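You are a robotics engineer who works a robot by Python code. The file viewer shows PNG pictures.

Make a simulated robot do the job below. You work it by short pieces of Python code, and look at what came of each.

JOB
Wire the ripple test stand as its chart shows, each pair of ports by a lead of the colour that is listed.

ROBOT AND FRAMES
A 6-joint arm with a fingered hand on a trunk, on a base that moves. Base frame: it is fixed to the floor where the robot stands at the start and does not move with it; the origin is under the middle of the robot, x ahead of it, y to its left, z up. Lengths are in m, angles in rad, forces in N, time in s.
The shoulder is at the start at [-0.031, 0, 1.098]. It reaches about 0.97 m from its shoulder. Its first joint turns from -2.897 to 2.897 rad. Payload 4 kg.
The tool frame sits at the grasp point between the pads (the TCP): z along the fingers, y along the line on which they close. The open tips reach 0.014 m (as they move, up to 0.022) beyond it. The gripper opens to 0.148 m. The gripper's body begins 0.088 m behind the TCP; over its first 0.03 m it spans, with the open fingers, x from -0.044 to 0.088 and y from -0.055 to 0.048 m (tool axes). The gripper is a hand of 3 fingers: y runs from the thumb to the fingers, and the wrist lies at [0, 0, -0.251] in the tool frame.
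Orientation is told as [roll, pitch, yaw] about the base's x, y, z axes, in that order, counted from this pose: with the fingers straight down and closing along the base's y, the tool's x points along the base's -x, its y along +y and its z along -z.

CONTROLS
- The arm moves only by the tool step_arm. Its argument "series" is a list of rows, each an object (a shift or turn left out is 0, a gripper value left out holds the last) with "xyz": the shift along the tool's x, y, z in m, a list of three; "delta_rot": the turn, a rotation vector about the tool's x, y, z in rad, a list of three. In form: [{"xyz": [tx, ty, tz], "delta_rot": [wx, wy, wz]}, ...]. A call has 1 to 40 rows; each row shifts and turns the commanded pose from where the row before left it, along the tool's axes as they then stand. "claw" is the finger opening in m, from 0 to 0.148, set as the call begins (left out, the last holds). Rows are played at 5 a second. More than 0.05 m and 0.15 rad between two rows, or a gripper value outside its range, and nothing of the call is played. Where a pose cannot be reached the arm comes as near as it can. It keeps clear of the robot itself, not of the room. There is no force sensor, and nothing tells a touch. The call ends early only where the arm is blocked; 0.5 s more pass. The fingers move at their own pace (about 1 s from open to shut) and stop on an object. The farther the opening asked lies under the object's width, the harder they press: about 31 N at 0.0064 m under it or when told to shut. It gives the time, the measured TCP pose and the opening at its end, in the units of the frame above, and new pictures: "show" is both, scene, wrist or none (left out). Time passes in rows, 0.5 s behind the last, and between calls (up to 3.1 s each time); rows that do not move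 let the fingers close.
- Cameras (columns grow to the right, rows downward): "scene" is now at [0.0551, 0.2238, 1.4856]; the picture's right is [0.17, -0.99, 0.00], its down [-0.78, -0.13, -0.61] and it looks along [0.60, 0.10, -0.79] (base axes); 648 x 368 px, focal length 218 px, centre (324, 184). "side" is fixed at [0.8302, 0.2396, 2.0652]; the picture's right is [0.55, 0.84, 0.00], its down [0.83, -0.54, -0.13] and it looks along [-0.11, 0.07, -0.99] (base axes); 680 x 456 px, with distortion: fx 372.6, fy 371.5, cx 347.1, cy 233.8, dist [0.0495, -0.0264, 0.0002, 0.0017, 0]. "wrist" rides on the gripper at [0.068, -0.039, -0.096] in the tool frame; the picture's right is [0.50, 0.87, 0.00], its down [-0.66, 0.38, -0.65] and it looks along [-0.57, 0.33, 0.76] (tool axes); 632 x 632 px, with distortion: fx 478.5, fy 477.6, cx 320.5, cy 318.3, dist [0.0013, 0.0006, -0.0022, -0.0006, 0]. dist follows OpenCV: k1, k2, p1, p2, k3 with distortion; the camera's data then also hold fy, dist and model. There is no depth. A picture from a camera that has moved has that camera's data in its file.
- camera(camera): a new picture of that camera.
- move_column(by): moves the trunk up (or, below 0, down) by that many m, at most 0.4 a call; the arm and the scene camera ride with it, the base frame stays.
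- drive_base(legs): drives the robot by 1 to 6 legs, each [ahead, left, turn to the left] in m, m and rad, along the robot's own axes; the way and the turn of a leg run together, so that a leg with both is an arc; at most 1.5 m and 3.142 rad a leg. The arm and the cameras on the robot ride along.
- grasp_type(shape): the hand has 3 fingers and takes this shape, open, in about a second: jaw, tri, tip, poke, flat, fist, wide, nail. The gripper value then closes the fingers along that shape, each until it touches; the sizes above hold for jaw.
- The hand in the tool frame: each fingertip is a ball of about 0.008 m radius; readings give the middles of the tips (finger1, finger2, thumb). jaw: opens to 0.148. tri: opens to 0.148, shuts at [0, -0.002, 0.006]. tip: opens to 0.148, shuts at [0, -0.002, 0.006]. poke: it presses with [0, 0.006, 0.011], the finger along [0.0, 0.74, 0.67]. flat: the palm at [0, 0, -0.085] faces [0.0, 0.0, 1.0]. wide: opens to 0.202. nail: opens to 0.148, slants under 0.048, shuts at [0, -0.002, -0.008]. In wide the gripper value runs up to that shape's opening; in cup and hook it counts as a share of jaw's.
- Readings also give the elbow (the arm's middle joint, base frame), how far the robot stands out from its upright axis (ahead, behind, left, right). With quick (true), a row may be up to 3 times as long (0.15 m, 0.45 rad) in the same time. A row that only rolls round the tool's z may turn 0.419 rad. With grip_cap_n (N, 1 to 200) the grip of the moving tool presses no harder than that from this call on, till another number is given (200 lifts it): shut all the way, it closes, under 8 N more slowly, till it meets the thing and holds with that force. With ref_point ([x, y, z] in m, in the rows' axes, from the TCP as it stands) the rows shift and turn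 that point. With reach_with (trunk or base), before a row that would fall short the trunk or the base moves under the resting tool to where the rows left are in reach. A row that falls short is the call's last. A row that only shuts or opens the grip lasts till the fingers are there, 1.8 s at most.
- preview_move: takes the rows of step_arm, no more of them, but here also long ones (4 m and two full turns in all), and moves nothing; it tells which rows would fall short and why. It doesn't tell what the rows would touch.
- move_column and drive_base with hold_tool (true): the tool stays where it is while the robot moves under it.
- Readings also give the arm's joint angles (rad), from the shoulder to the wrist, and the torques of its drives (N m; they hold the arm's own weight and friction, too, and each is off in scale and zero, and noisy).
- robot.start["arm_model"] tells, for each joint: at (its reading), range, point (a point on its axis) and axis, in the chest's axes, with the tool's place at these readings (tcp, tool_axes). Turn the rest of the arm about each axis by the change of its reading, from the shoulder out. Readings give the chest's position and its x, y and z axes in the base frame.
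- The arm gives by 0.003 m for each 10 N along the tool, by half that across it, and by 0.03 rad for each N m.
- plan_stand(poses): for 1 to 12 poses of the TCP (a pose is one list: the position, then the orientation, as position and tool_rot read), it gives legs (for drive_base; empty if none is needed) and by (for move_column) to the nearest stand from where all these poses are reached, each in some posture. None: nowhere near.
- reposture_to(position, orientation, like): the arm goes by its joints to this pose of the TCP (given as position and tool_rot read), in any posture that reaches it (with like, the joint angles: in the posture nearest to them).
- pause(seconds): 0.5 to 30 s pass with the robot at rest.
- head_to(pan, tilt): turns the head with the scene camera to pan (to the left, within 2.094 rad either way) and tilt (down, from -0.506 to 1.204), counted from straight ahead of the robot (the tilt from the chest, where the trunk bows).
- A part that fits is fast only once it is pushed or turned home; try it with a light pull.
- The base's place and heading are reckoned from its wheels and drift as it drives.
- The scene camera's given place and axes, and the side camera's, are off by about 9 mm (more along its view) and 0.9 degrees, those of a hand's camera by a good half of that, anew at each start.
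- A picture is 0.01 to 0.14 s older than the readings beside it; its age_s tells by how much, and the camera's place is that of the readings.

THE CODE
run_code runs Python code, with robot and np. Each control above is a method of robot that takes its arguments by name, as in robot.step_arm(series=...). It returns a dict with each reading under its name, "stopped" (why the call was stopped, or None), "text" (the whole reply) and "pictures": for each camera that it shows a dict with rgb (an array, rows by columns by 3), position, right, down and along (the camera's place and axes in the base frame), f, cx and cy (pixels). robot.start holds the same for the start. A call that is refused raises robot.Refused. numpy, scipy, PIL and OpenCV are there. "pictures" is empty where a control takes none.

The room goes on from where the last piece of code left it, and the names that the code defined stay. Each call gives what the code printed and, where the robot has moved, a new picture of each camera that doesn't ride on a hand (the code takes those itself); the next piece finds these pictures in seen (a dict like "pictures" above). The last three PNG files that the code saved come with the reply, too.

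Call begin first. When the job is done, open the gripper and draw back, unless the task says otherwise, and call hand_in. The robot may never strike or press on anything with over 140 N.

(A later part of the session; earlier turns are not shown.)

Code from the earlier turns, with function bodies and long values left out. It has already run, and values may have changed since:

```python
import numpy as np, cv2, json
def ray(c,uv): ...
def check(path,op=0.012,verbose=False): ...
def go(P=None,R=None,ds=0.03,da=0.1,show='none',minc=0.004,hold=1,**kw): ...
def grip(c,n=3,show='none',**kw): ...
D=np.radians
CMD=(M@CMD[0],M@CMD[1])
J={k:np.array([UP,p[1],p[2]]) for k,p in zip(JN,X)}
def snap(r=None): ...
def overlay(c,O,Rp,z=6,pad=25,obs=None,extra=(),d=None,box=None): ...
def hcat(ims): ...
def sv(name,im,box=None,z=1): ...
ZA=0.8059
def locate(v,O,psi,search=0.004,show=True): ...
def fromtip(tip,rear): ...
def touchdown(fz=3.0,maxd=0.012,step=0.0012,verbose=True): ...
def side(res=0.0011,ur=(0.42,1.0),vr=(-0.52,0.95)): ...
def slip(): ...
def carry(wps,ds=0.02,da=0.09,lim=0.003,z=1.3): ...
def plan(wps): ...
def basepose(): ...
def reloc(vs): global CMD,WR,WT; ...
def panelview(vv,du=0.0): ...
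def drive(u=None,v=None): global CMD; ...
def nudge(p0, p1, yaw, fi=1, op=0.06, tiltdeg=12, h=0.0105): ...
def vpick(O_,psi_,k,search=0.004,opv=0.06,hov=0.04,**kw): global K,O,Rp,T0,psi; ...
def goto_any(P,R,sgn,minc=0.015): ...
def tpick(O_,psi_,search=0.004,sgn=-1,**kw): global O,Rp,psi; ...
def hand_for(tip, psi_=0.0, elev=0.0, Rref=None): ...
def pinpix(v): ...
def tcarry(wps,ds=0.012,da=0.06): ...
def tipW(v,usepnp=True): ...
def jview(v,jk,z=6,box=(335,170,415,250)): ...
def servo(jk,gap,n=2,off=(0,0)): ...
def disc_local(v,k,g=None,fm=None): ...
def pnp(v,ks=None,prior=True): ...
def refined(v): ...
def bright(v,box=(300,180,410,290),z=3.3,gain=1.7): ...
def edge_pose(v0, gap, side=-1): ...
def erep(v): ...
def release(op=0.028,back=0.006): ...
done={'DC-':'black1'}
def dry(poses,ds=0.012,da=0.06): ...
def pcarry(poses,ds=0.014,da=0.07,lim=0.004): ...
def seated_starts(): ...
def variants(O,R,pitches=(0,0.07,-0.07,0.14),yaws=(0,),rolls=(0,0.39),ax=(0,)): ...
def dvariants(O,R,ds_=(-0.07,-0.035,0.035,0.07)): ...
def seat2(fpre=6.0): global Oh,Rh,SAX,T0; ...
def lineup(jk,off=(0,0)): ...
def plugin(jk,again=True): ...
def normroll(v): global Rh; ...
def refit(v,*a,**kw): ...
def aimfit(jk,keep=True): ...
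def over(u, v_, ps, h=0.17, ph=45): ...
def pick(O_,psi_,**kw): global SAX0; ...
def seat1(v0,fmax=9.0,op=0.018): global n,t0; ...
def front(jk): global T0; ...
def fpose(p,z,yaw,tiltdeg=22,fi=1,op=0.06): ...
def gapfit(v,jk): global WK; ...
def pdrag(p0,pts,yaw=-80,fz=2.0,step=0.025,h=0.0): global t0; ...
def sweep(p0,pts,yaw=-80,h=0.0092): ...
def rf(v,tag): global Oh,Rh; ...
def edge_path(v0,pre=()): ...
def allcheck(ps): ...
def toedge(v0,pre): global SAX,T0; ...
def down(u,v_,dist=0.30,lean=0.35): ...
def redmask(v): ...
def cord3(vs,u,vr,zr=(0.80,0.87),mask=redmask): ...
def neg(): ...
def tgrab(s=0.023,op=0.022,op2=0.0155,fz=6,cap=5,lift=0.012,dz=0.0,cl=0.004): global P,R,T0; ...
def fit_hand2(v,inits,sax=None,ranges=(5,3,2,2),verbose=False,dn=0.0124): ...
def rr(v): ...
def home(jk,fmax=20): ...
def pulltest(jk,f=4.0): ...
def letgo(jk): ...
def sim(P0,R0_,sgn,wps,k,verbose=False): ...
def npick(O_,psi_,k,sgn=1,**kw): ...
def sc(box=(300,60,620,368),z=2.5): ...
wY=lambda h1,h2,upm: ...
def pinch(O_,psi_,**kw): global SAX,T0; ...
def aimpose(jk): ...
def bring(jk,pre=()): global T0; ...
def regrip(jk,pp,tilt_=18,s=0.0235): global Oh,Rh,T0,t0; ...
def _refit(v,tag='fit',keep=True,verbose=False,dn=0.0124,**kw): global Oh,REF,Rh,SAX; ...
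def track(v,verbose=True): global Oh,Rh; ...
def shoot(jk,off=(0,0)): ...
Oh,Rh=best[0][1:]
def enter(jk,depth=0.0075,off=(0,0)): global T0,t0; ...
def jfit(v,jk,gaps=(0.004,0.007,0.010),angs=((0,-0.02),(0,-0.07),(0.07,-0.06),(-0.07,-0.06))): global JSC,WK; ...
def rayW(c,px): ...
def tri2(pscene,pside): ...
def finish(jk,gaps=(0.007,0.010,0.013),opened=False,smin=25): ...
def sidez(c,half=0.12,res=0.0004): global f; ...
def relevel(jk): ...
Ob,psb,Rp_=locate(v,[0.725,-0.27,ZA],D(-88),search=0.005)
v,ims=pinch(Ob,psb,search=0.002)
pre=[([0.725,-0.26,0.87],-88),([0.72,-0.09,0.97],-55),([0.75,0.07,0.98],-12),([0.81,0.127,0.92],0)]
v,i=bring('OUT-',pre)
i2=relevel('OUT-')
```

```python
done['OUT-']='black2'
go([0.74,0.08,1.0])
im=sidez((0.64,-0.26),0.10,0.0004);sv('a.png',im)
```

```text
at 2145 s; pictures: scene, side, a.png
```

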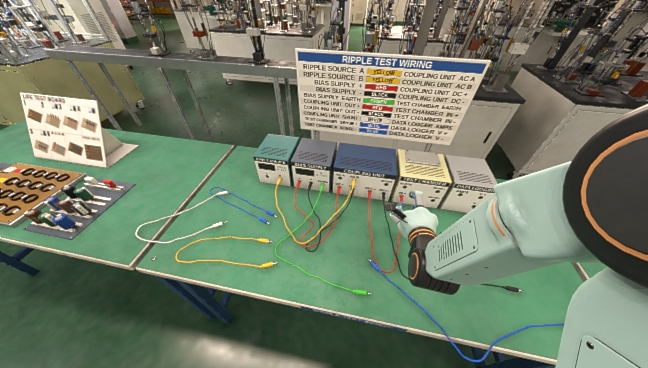

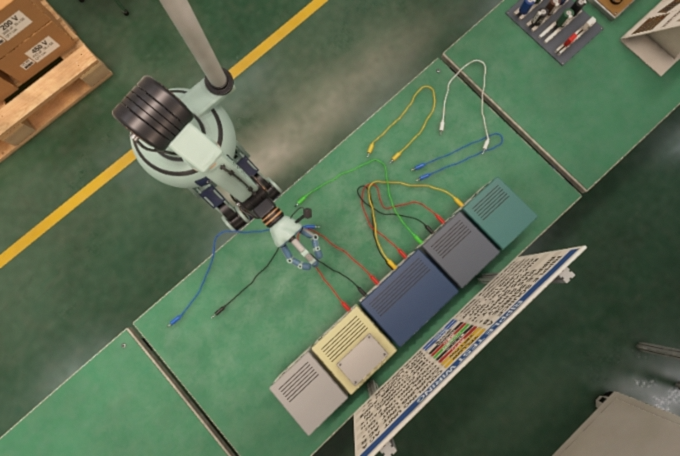

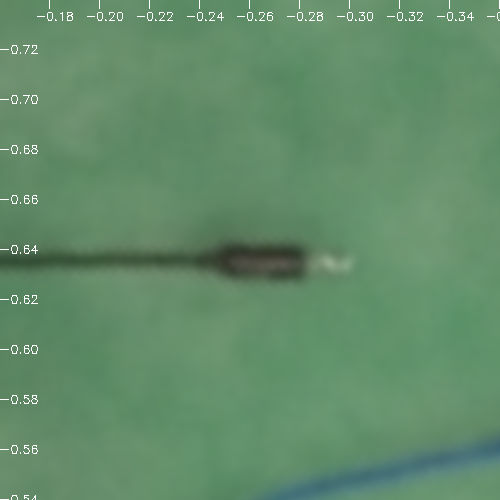

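```python
v,ims=pinch(np.array([0.635,-0.278,ZA]),D(-91),search=0.004)
sv('a.png',hcat(ims))
pre=[([0.64,-0.26,0.87],-88),([0.67,-0.13,0.97],-55),([0.73,-0.01,1.0],-15),([0.80,0.005,0.93],0)]
v,i=bring('IN-',pre)
i2=relevel('IN-')
sv('a.png',hcat(ims+[i2]))
```

```text
plug [ 0.634  -0.2762  0.8059] psi -90.8 roll 3.0 n 47 cost 13
down op 0.0145 err [0.2 0.5 0.4] tq [-0.74, -15.49, 1.15, -1.56, 0.29, 0.99, -0.14] [[-10.3, 0.1, 22.4], [-23.7, -13.0, 2.9], [-24.0, 13.4, 3.1]]
shut op 0.0124 err [ 0.2  1.7 -2.2] tq [0.26, -15.19, 1.04, -0.48, 0.61, 0.77, -0.16] [[-20.9, 0.1, 14.5], [-23.9, -12.8, 3.2], [-25.2, 10.3, 2.4]]
r [ 6.1 13.9 11.9]
held op 0.0118 tip [12.3  7.8 39.8] x [-3.  -0.5  1.4 -2.4  0.5 -1.1] world psi,elev [-91.9  -0.4] n 25 c 12.9 tips [[-14.4, -1.4, 16.6], [-22.0, -12.0, 1.1], [-22.1, 12.0, 1.9]]
SAX0 -19.5
r [ 9.9 13.7 14.1]
{'ok': True, 'margin': 0.116, 'dq': 0.095, 'q': array([ 0.07,  0.69,  2.01, -0.13, -0.69,  1.1 ]), 'sing': 0.57, 'table': 0.0207, 'box': 0.0802, 'chart': 0.2702}
[ 0.638 -0.219  0.881] r [ 9.9 13.7 14.1] 0.0116
[ 0.646 -0.096  0.981] r [ 9.9 13.7 14.1] 0.0116
[0.69  0.    1.011] r [ 9.9 13.4 14.1] 0.0124
[0.759 0.005 0.941] r [ 9.9 13.5 14.1] 0.0121
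[0.821 0.001 0.855] r [ 9.9 13.5 14.1] 0.012
fit score 23.2 alt [] tip [14.4  9.3 38.5] tilt 40.5 world [0.1 5.9] tips [[-13.2, -0.8, 17.0], [-21.7, -11.8, 2.8], [-22.5, 12.3, 2.9]]
fit score 23.8 alt [] tip [14.5  9.7 38.8] tilt 41.2 world [-0.2  0.7] tips [[-13.4, -2.5, 17.2], [-21.9, -12.0, 1.9], [-22.8, 12.0, 4.7]]
at 2176 s; pictures: scene, side, a.png
```

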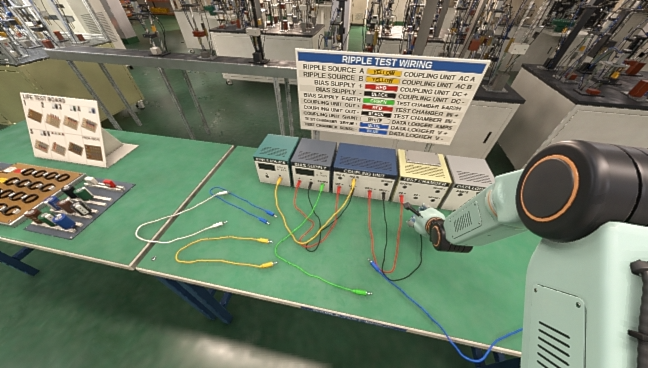

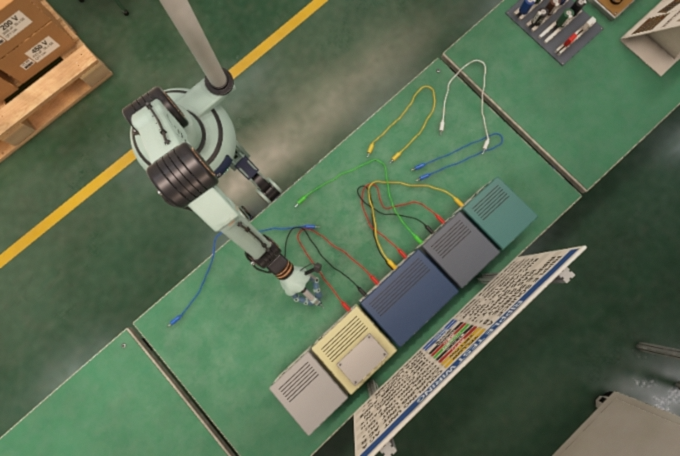

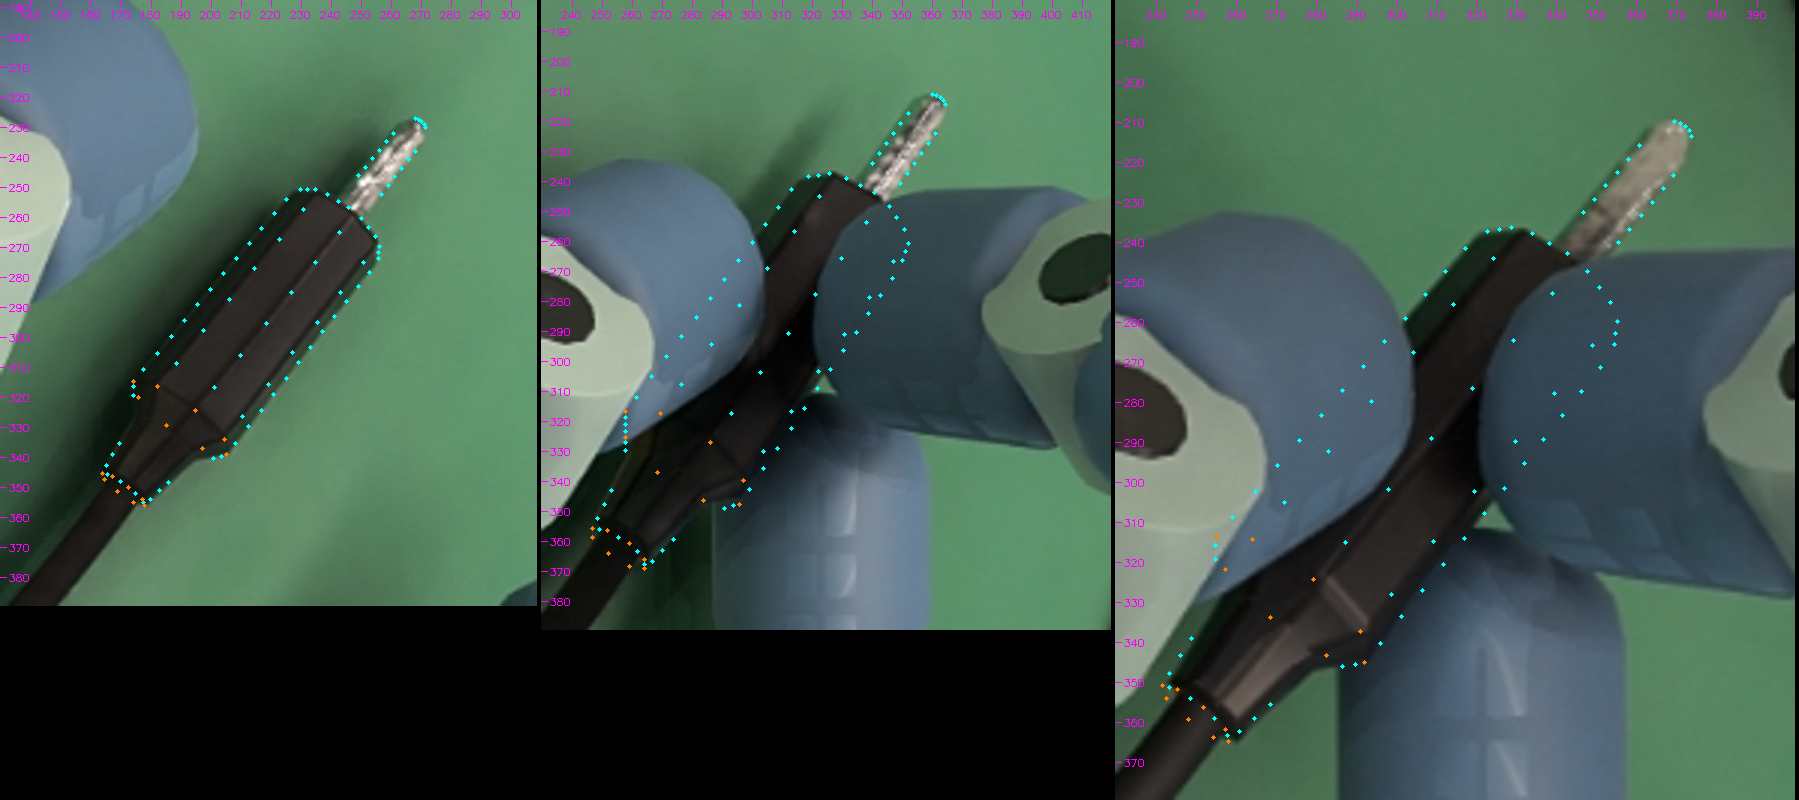

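```python
ok=shoot('IN-')
```

```text
track [-0.1 -0.2  0.2]
[[-8.0, 0.1, 0.1, 1.3, 0.1], [-6.9, -0.5, 0.1, 0.0, 0.1], [-4.8, -0.7, -0.2, 1.1, 0.1], [-3.0, -0.4, -0.2, -0.8, 0.1], [-2.3, -0.1, 0.2, -0.2, 0.1], [-1.3, 0.2, 0.0, 0.1, 0.1], [0.2, -0.9, 0.4, -1.3, -0.4], [0.9, -0.8, -0.9, -1.1, 0.4], [1.3, 0.8, -0.2, -0.1, 0.1], [2.3, 0.9, 0.8, -1.5, 0.1], [3.3, 0.3, -0.2, -2.0, 0.1], [4.4, 0.4, -1.2, 0.9, 0.1], [4.7, 0.6, -0.9, 0.6, 0.1], [6.7, -0.3, -0.8, 0.2, 0.5], [7.7, -0.2, -1.2, 3.1, 1.3]]
entered True
at 2186 s; pictures: scene, side, b.png, c.png
```

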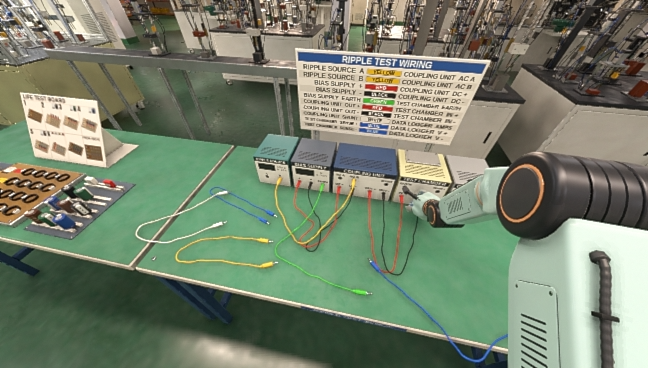

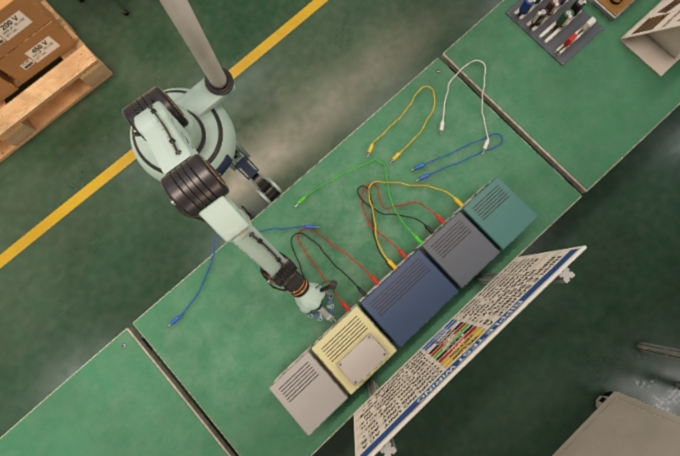

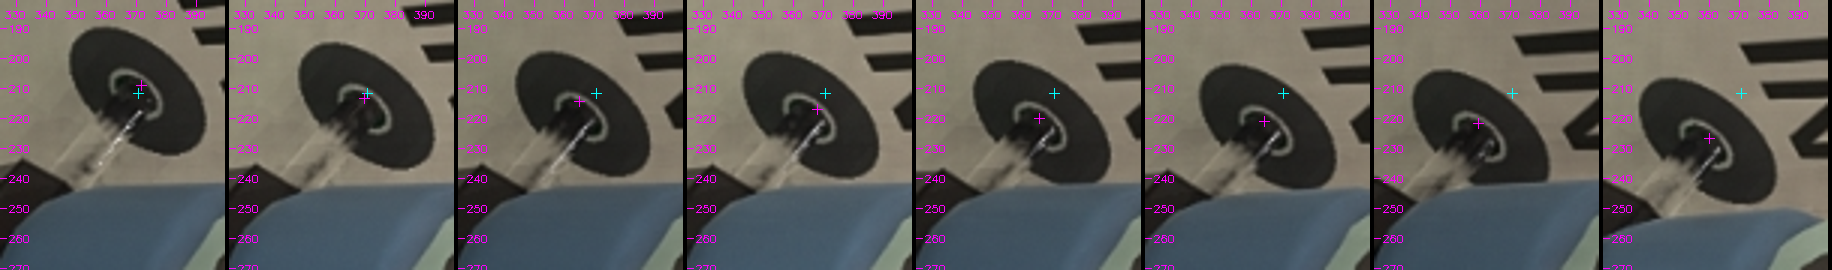

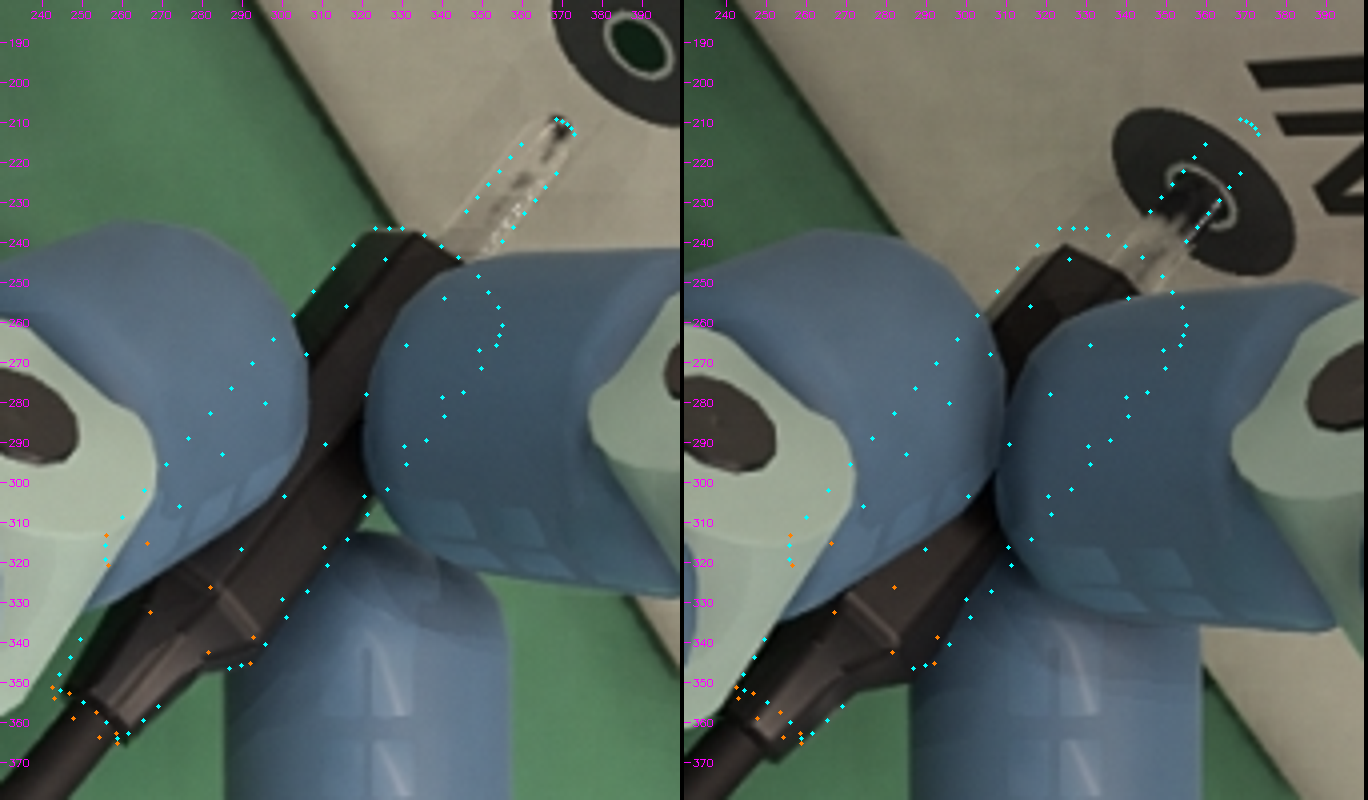

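```python
x=finish('IN-')
done['IN-']='black2'
go([0.72,-0.10,1.02])
sv('b.png',side())
```

```text
IN- gap mm 11.5 lat [-0.2  0. ] yaw,pitch [ 1.3 -4.9] score 32.7
regrip err [ 0.7 -0.4 -1. ] r [12.7 13.4  9.8] F [ 0.9  0.7 -0.1]
[(6.9, 2.7, 0.3), (8.8, 6.3, 1.2), (11.1, 4.4, 1.5), (12.9, 3.7, 1.2), (13.3, 5.8, 2.1), (14.1, 11.9, 2.8), (15.8, 13.0, 2.2), (16.8, 15.3, 2.3), (20.7, 11.9, 1.4), (21.1, 15.4, 2.4), (20.7, 16.6, 0.5), (22.1, 22.5, 1.8)] lat [1.8 0. ] [-22.5   0.6   1.8] slip 1.7
pull [ 6.4 -0.1 -2.1] depth 20.3
re-press [-3.2  0.1 -0.3]
IN- gap mm -3.4 lat [ 0.4 -0.3] yaw,pitch [ 5.1 -4.6] score 29.4
at 2212 s; pictures: scene, side, a.png, b.png
```

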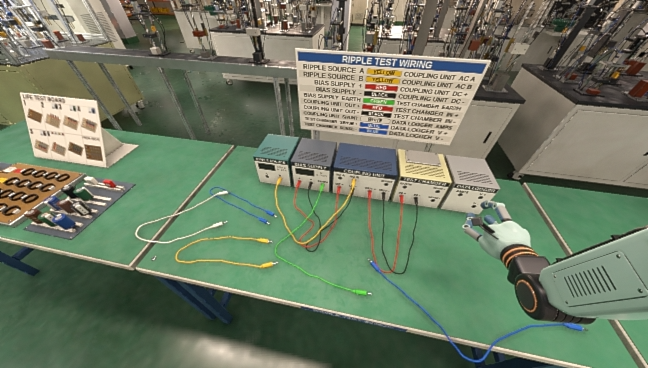

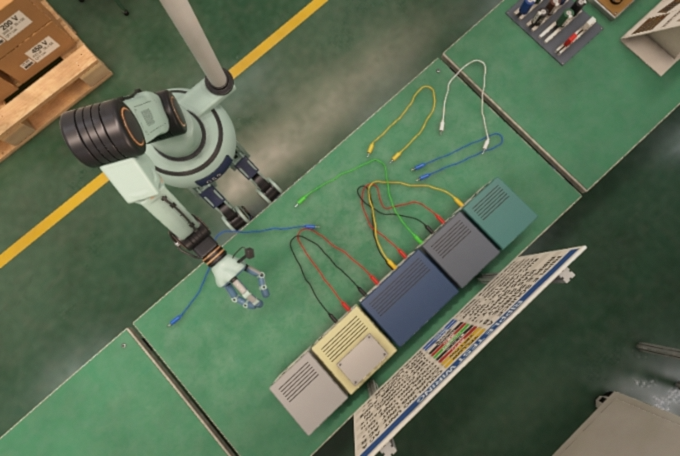

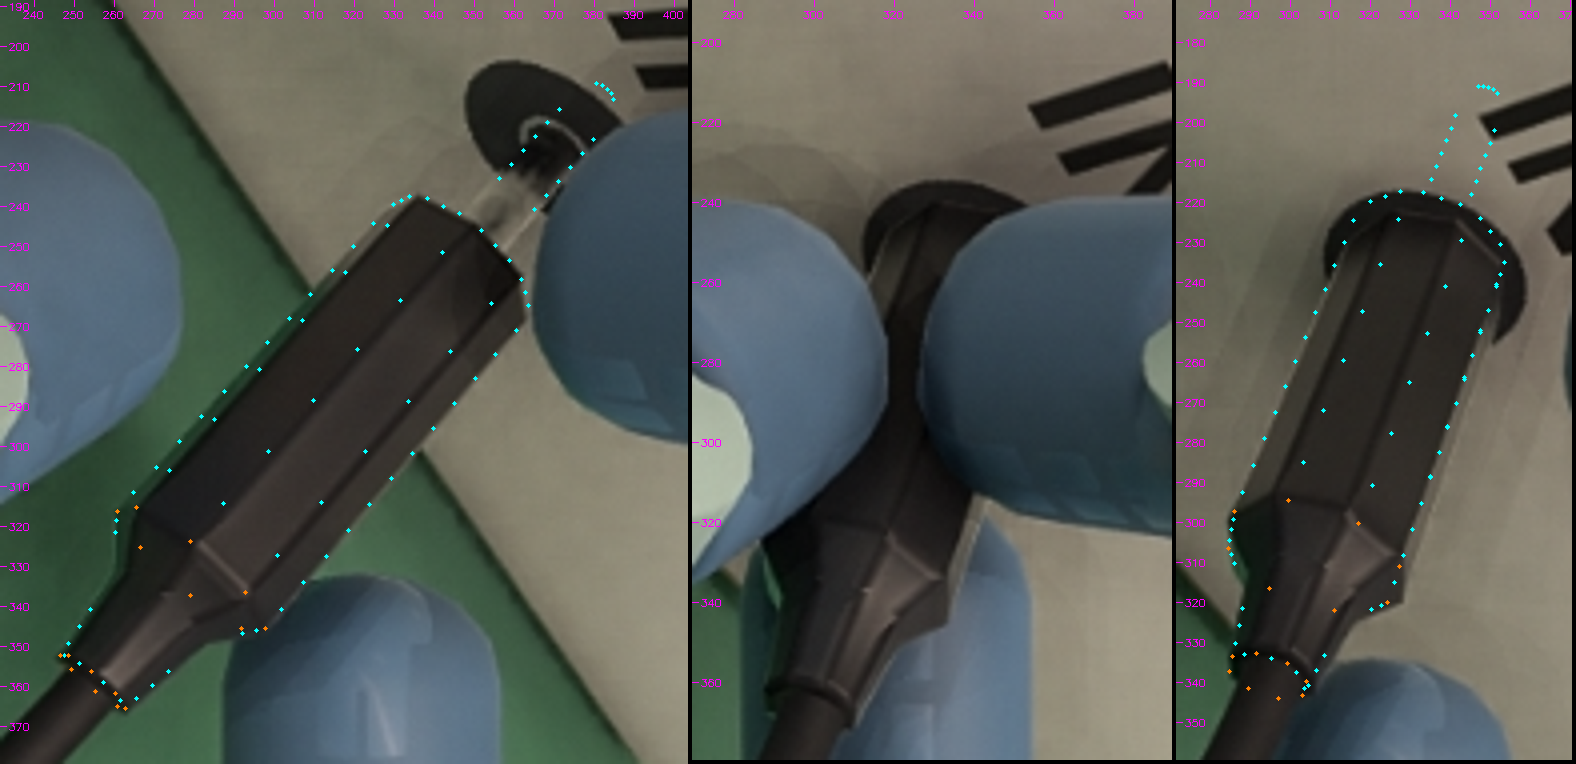

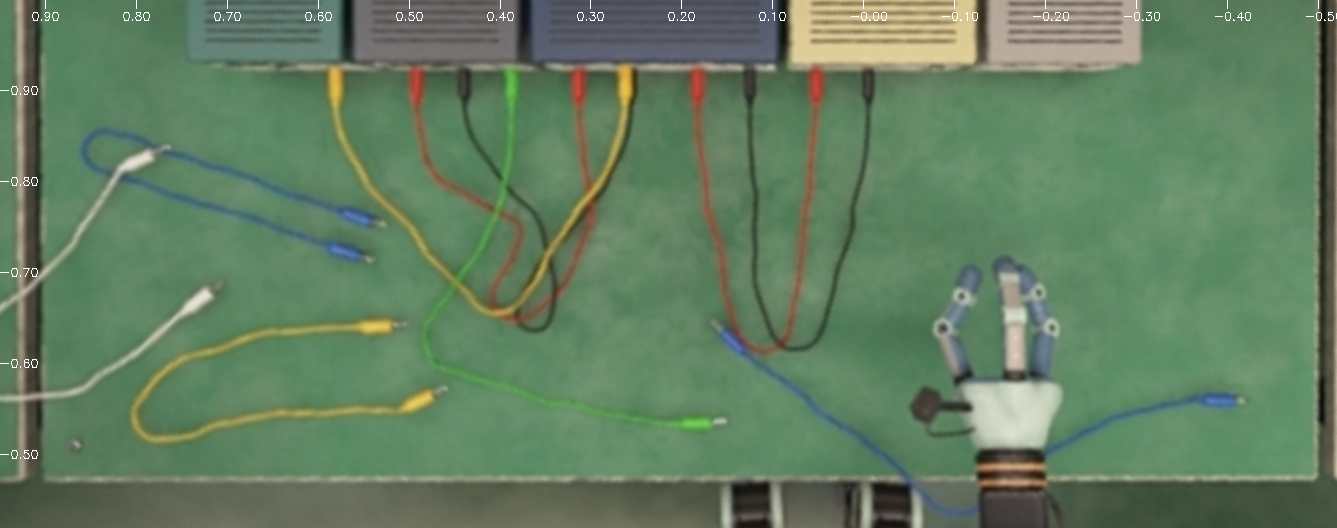

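```python
v,ims=pinch(np.array([0.535,0.170,ZA]),D(-87),search=0.004)
sv('a.png',hcat(ims))
pre=[([0.54,0.17,0.88],-85),([0.62,0.20,1.01],-50),([0.71,0.13,1.04],-12),([0.79,0.06,0.97],0)]
v,i=bring('CE',pre)
i2=relevel('CE')
sv('a.png',hcat(ims+[i2]));sv('b.png',snap())
```

```text
plug [0.5372 0.169  0.8062] psi -86.6 roll -1.0 n 49 cost 13
down op 0.0162 err [ 1.   0.8 -0.8] tq [-3.12, -16.87, 1.09, -1.92, 0.73, 0.93, -0.14] [[-10.7, 0.8, 20.2], [-23.3, -13.2, 2.7], [-24.0, 12.7, 2.6]]
shut op 0.0129 err [ 1.8  1.5 -2.6] tq [-2.69, -17.86, 0.74, -2.99, 0.32, 0.59, -0.17] [[-19.5, 2.4, 12.8], [-23.2, -12.5, 3.0], [-24.7, 11.5, 3.1]]
r [ 6.  15.1 10.8]
held op 0.0128 tip [10.5 10.2 39.8] x [-2.4 -2.1  0.4 -1.1 -0.2 -5.4] world psi,elev [-92.    0.1] n 27 c 16.8 tips [[-14.4, 0.6, 16.5], [-21.5, -12.3, 2.5], [-23.9, 12.1, 2.9]]
SAX0 -19.9
r [ 9.1 13.5 14.3]
{'ok': True, 'margin': 0.161, 'dq': 0.121, 'q': array([-0.02,  0.52,  2.19, -0.1 , -0.69,  1.08]), 'sing': 0.5, 'table': 0.0238, 'box': 0.1249, 'chart': 0.3149}
[0.536 0.211 0.891] r [ 9.1 13.5 14.3] 0.0125
[0.594 0.231 1.021] r [ 9.1 13.5 14.3] 0.0126
[0.67  0.138 1.051] r [ 9.1 15.5 13.2] 0.0115
[0.749 0.06  0.981] r [ 9.1 14.4 13.2] 0.0117
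[0.776 0.057 0.898] r [ 9.1 16.4 12.3] 0.0133
fit score 17.9 alt [(17.2, 3.2)] tip [10.8 15.7 38.8] tilt 42.2 world [-3.4  6.3] tips [[-14.4, 4.5, 16.8], [-21.7, -12.7, 4.8], [-24.8, 12.7, 3.9]]
fit score 22.2 alt [(20.4, 6.9)] tip [18.6 13.6 32.7] tilt 52.6 world [ 6.9 11.3] tips [[-10.5, 2.3, 14.4], [-20.8, -11.6, 4.2], [-22.5, 12.2, 4.6]]
at 2245 s; pictures: scene, side, a.png, b.png
```

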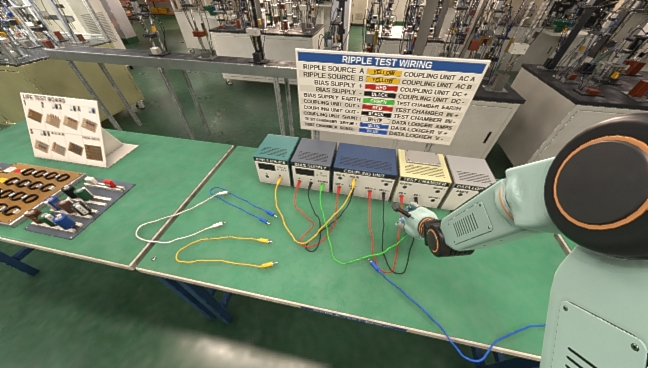

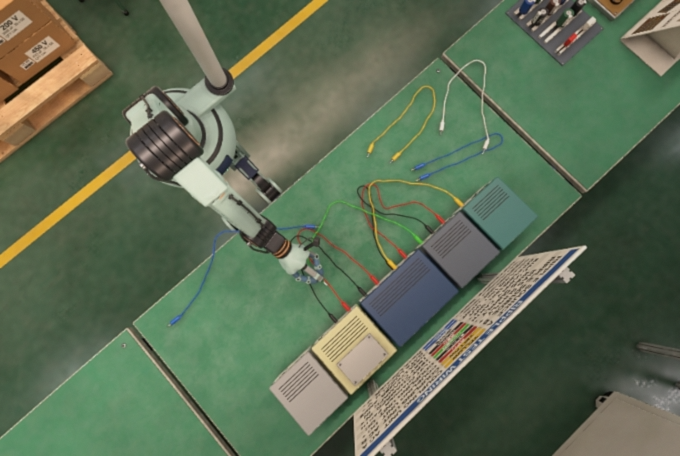

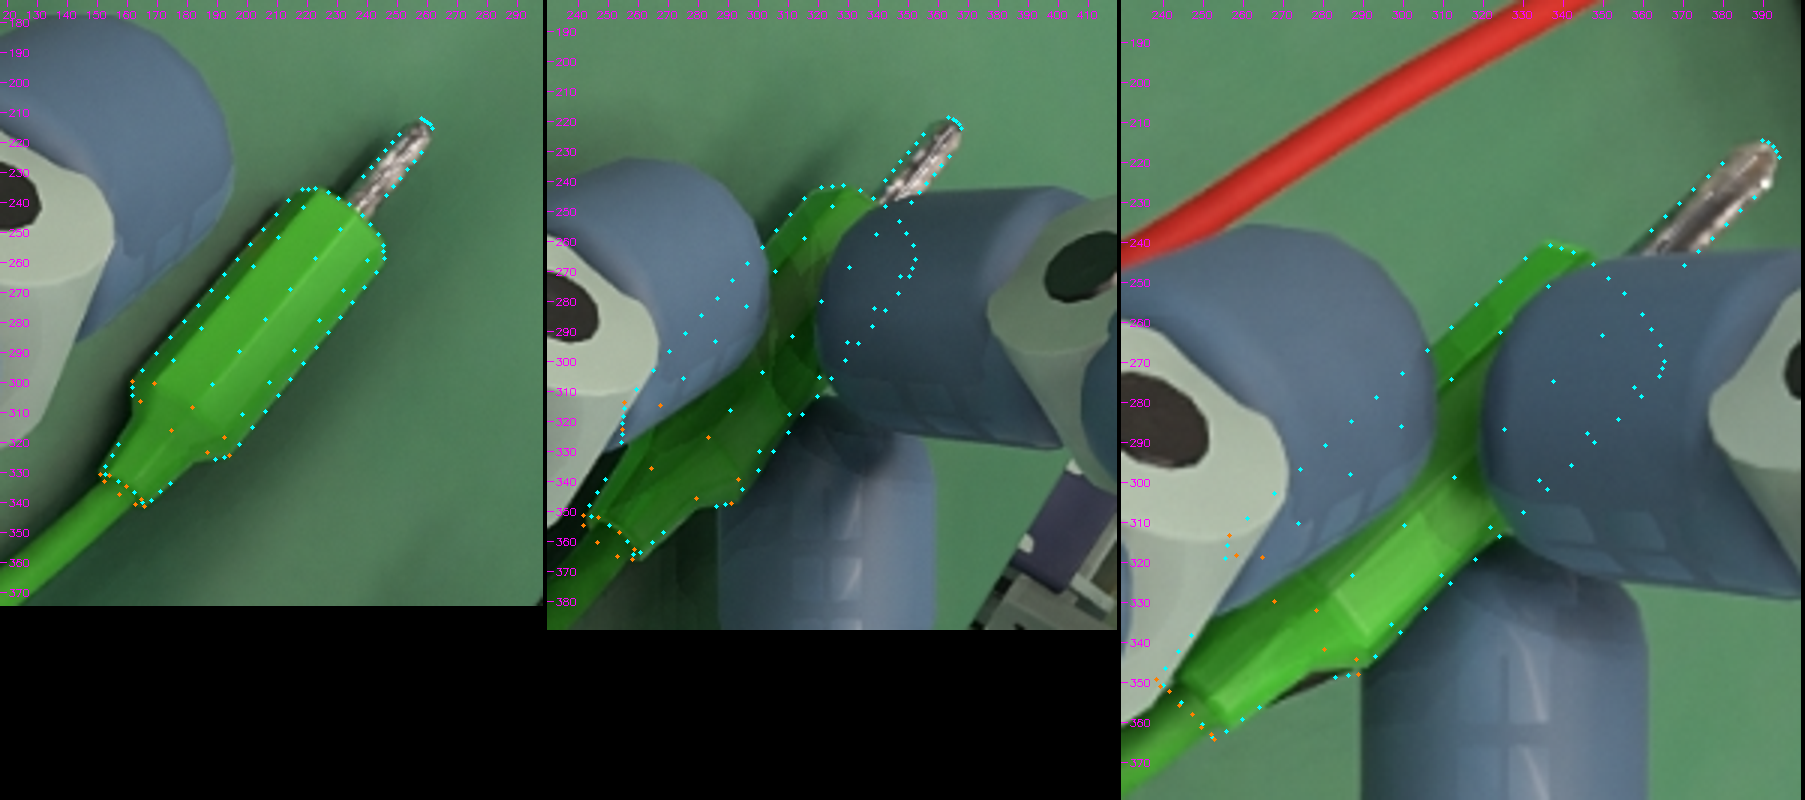

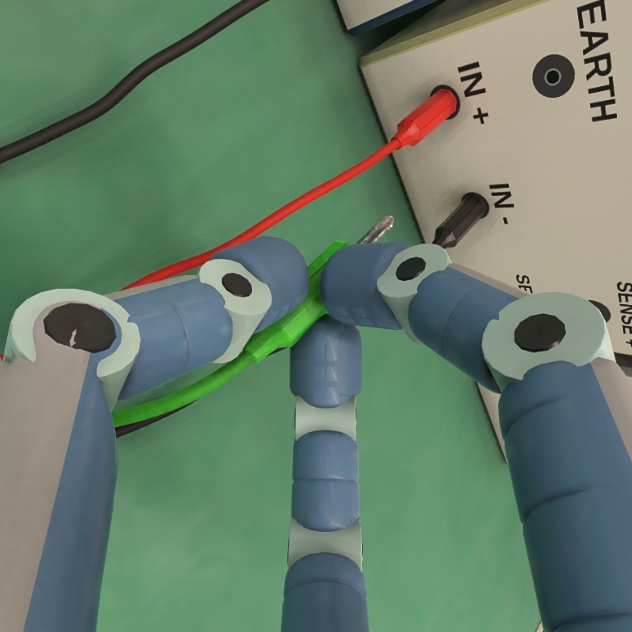

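```python
P,R=hand_for(J['CE']+[0.008,0,0]);print(check([(P,R)]) if True else '')
print(allcheck([hand_for(aimpose('CE')),hand_for(J['CE']+[0.008,0,0])]))
```

```text
{'ok': True, 'margin': 0.988, 'dq': 0.611, 'q': array([-0.04,  0.65,  1.58, -0.09,  0.11,  1.15]), 'sing': 0.11, 'table': 0.0899, 'box': 0.0074, 'chart': 0.1974}
{'ok': True, 'margin': -0.19, 'dq': 1.215, 'q': array([-0.04,  0.65,  1.58,  3.05, -0.11, -2.  ]), 'sing': 0.01, 'table': 0.0819, 'box': 0.0074, 'chart': 0.1974}
at 2245 s; pictures: none, as the robot has not moved
```

```python
ps=[hand_for([0.80,-0.06,0.875],D(-20),D(10)),hand_for([0.785,-0.095,0.826],D(-30),D(10))]
c=allcheck(ps);print(c);assert c['ok'] and c['margin']>0.05 and c['sing']>0.15
for p_ in ps: v=snap(go(*p_,ds=0.01,da=0.05,show='wrist',minc=-0.004))
print(rr(v))
touchdown(1.8,maxd=0.022,step=0.0015,verbose=False);v0_=snap()
grip(0.03,n=4,grip_cap_n=200)
go(CMD[0]+[0,0,0.012],ds=0.006,minc=-0.03,hold=0)
go(CMD[0]+[0,0,0.033],minc=-0.03)
v=snap(grip(0.07,n=3,grip_cap_n=200,show='wrist'))
Og,psg,Rp_=locate(v,[0.77,-0.086,ZA],D(-30),search=0.005)
sv('a.png',hcat([v0_['rgb'],v['rgb'],overlay(v,Og,Rp_,z=3,pad=30)]))
```

```text
{'ok': True, 'margin': 0.407, 'dq': 0.077, 'q': array([ 0.04,  0.65,  2.11,  0.58, -0.63,  0.89]), 'sing': 0.5, 'table': 0.0142, 'box': 0.1259, 'chart': 0.3159}
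[ 9.1 14.  13.7]
plug [ 0.7675 -0.0916  0.8058] psi -41.6 roll 0.0 n 21 cost 16
at 2260 s; pictures: scene, side, a.png
```

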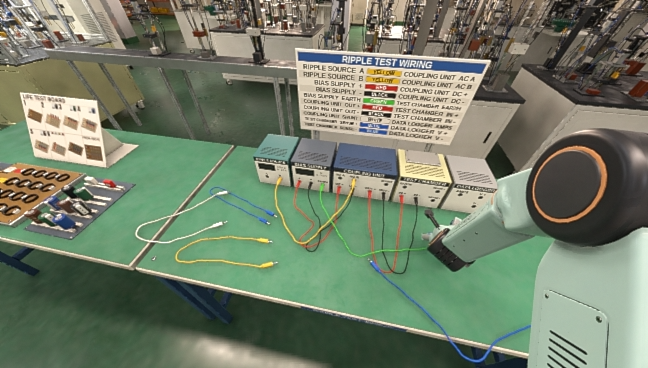

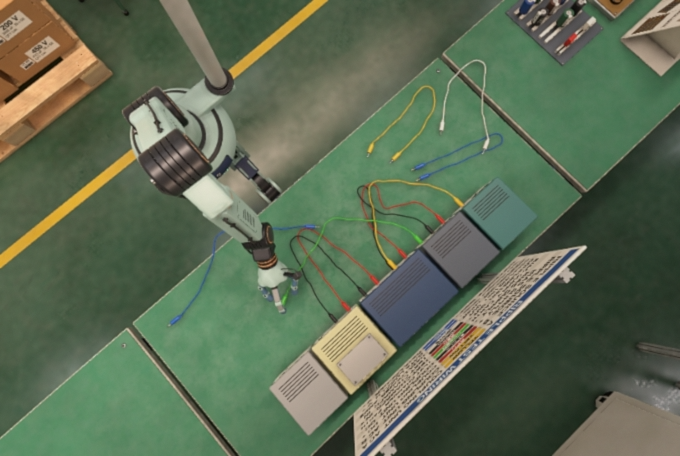

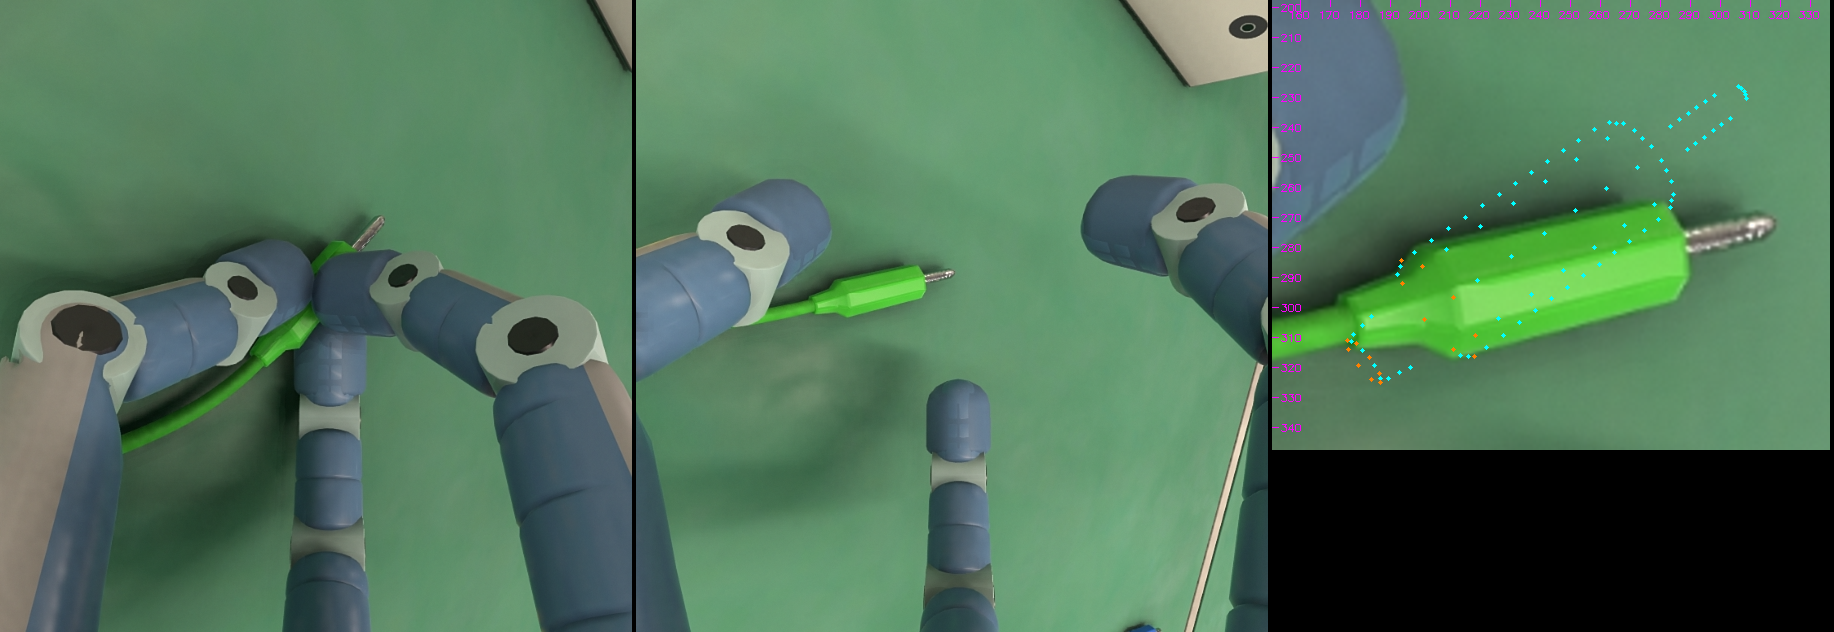

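```python
def onz(v,px,z=ZA):
    o,d=ray(v,np.array(px,float));return o+d*(z-o[2])/d[2]
def fromimg(v,tip,rear,search=0.002):
    O_,ps_=fromtip(onz(v,tip)[:2],onz(v,rear)[:2]);return locate(v,O_,ps_,search=search)
Og,psg,Rp_=fromimg(v,(318,272),(175,304))
v,ims=pinch(Og,psg,search=0.002)
sv('a.png',hcat(ims))
pre=[([0.745,-0.075,0.86],-55),([0.70,0.01,0.89],-25),([0.72,0.057,0.89],-5)]
v,i=bring('CE',pre)
i2=relevel('CE')
sv('a.png',hcat(ims+[i2]));sv('b.png',snap())
```

```text
plug [ 0.7592 -0.0981  0.8056] psi -63.3 roll 1.0 n 58 cost 11
plug [ 0.7589 -0.0977  0.8063] psi -63.3 roll 1.0 n 55 cost 13
down op 0.0145 err [ 0.2  0.6 -0.3] tq [-1.58, -16.37, 0.9, -1.29, 0.26, 0.84, -0.13] [[-10.6, 0.5, 21.1], [-22.6, -14.2, 2.6], [-23.5, 12.9, 2.7]]
shut op 0.0123 err [-0.   0.8 -2.1] tq [0.49, -16.57, 0.74, -0.88, 0.62, 0.33, -0.1] [[-19.9, 0.3, 13.5], [-22.2, -13.0, 2.5], [-23.5, 10.4, 3.1]]
r [ 5.5 14.1 11.2]
held op 0.0109 tip [11.  10.2 41.7] x [-0.5 -1.9 -0.2 -6.   0.1 -3.7] world psi,elev [-67.1  -0.3] n 26 c 14.2 tips [[-16.8, 0.1, 15.7], [-24.1, -11.9, 2.0], [-25.2, 11.8, 4.3]]
SAX0 -22.0
r [ 7.6 13.9 13.7]
{'ok': True, 'margin': 0.066, 'dq': 0.085, 'q': array([-0.04,  0.52,  2.2 , -0.04, -0.69,  1.05]), 'sing': 0.69, 'table': 0.0204, 'box': 0.1173, 'chart': 0.3073}
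[ 0.721 -0.04   0.872] r [ 7.6 14.5 12.7] 0.0102
[0.662 0.029 0.902] r [ 7.6 14.5 12.7] 0.0102
[0.678 0.061 0.902] r [ 7.6 14.5 12.7] 0.0108
[0.774 0.057 0.899] r [ 7.6 14.5 12.7] 0.0108
fit score 20.6 alt [(20.1, 3.1)] tip [10.9 11.  42. ] tilt 34.4 world [-1.  -0.9] tips [[-17.5, 3.3, 14.8], [-23.5, -11.8, 3.7], [-24.9, 12.1, 1.9]]
fit score 19.7 alt [] tip [13.6 10.9 40.3] tilt 39.2 world [2.5 5.1] tips [[-16.0, 3.1, 15.1], [-23.6, -11.4, 4.1], [-24.0, 12.6, 3.1]]
at 2285 s; pictures: scene, side, a.png, b.png
```

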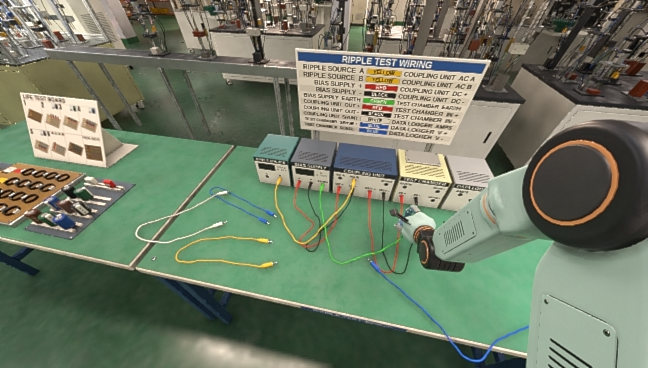

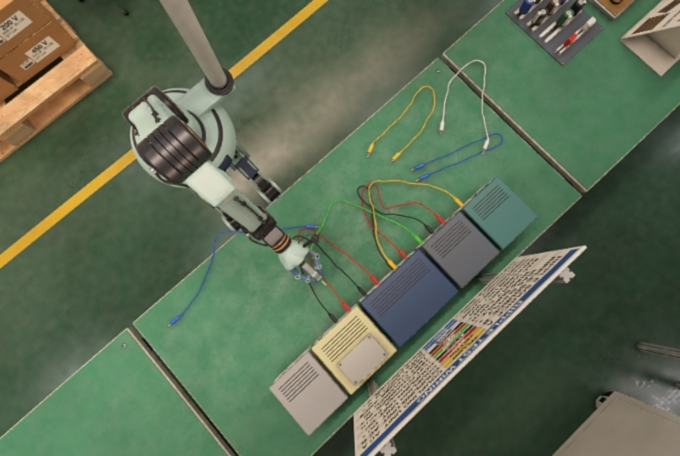

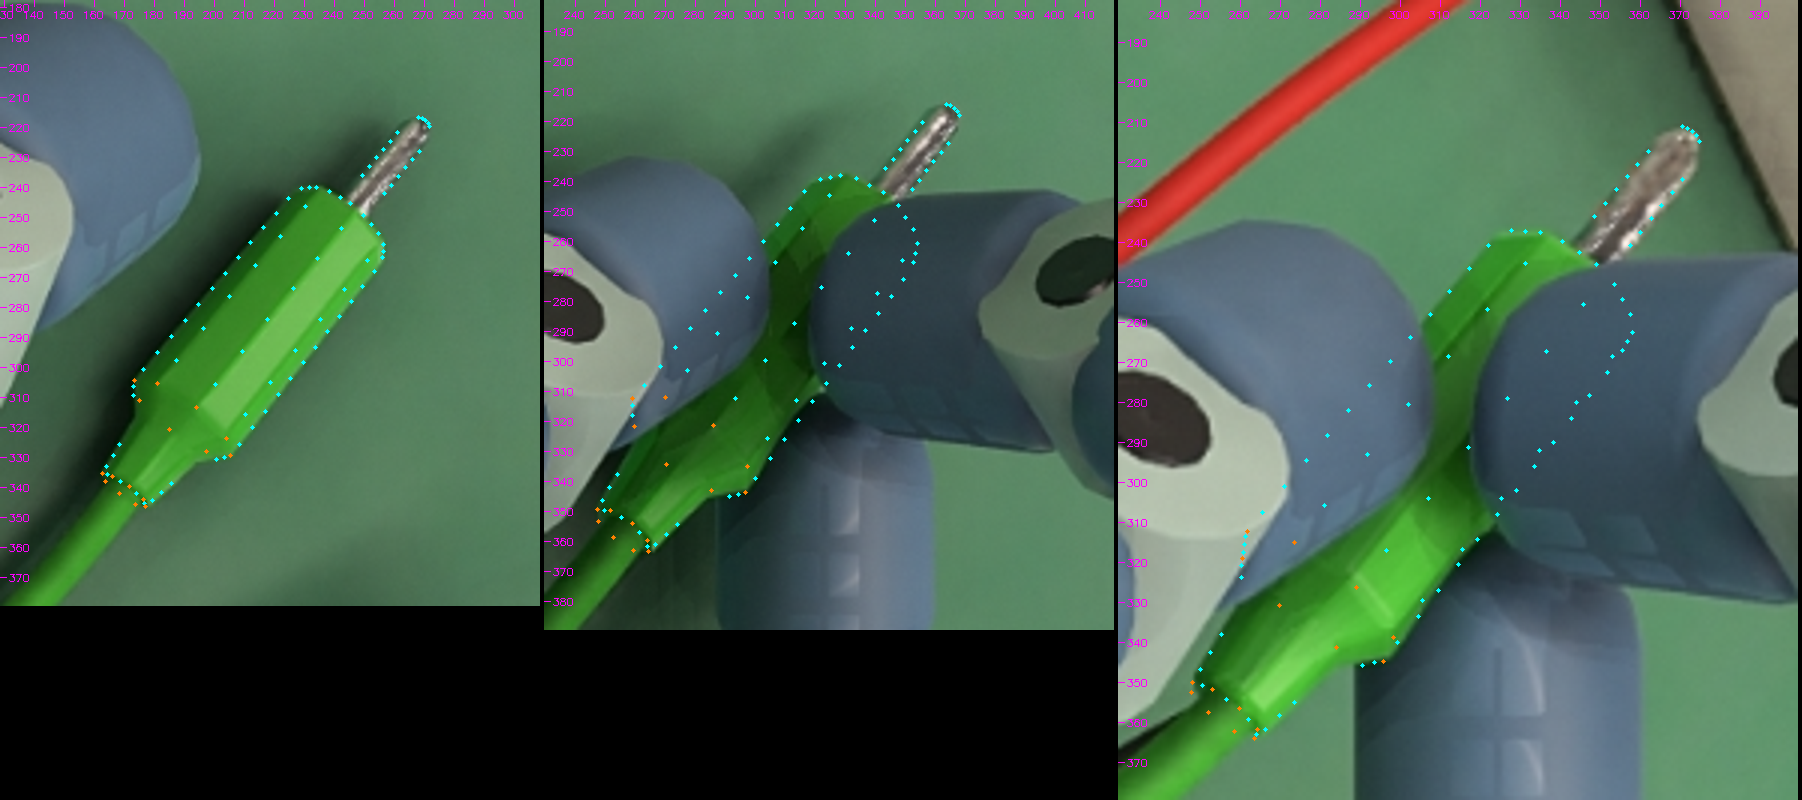

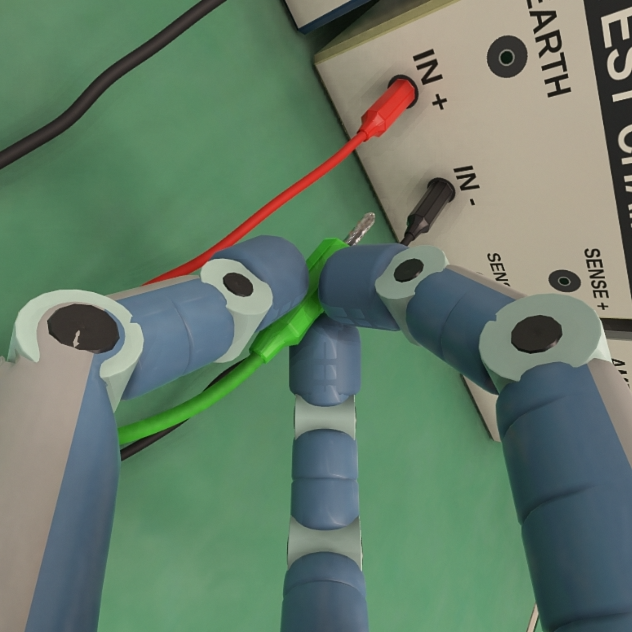

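```python
E=[]
for k_ in range(3):
    i2=relevel('CE');E.append((Oh.copy(),Rh.copy()))
sv('a.png',i2)
```

```text
fit score 20.1 alt [] tip [13.8 11.2 40.5] tilt 39.9 world [0.  0.8] tips [[-16.2, 1.7, 15.6], [-23.9, -11.6, 3.3], [-24.2, 12.4, 4.7]]
fit score 20.4 alt [] tip [13.8 11.1 40.6] tilt 39.9 world [0.3 0.1] tips [[-16.2, 1.7, 15.7], [-24.0, -11.5, 3.3], [-24.3, 12.5, 4.8]]
fit score 20.3 alt [] tip [13.8 11.2 40.5] tilt 39.9 world [0.1 0.1] tips [[-16.2, 1.7, 15.6], [-24.0, -11.5, 3.3], [-24.3, 12.4, 4.8]]
at 2287 s; pictures: scene, side, a.png
```

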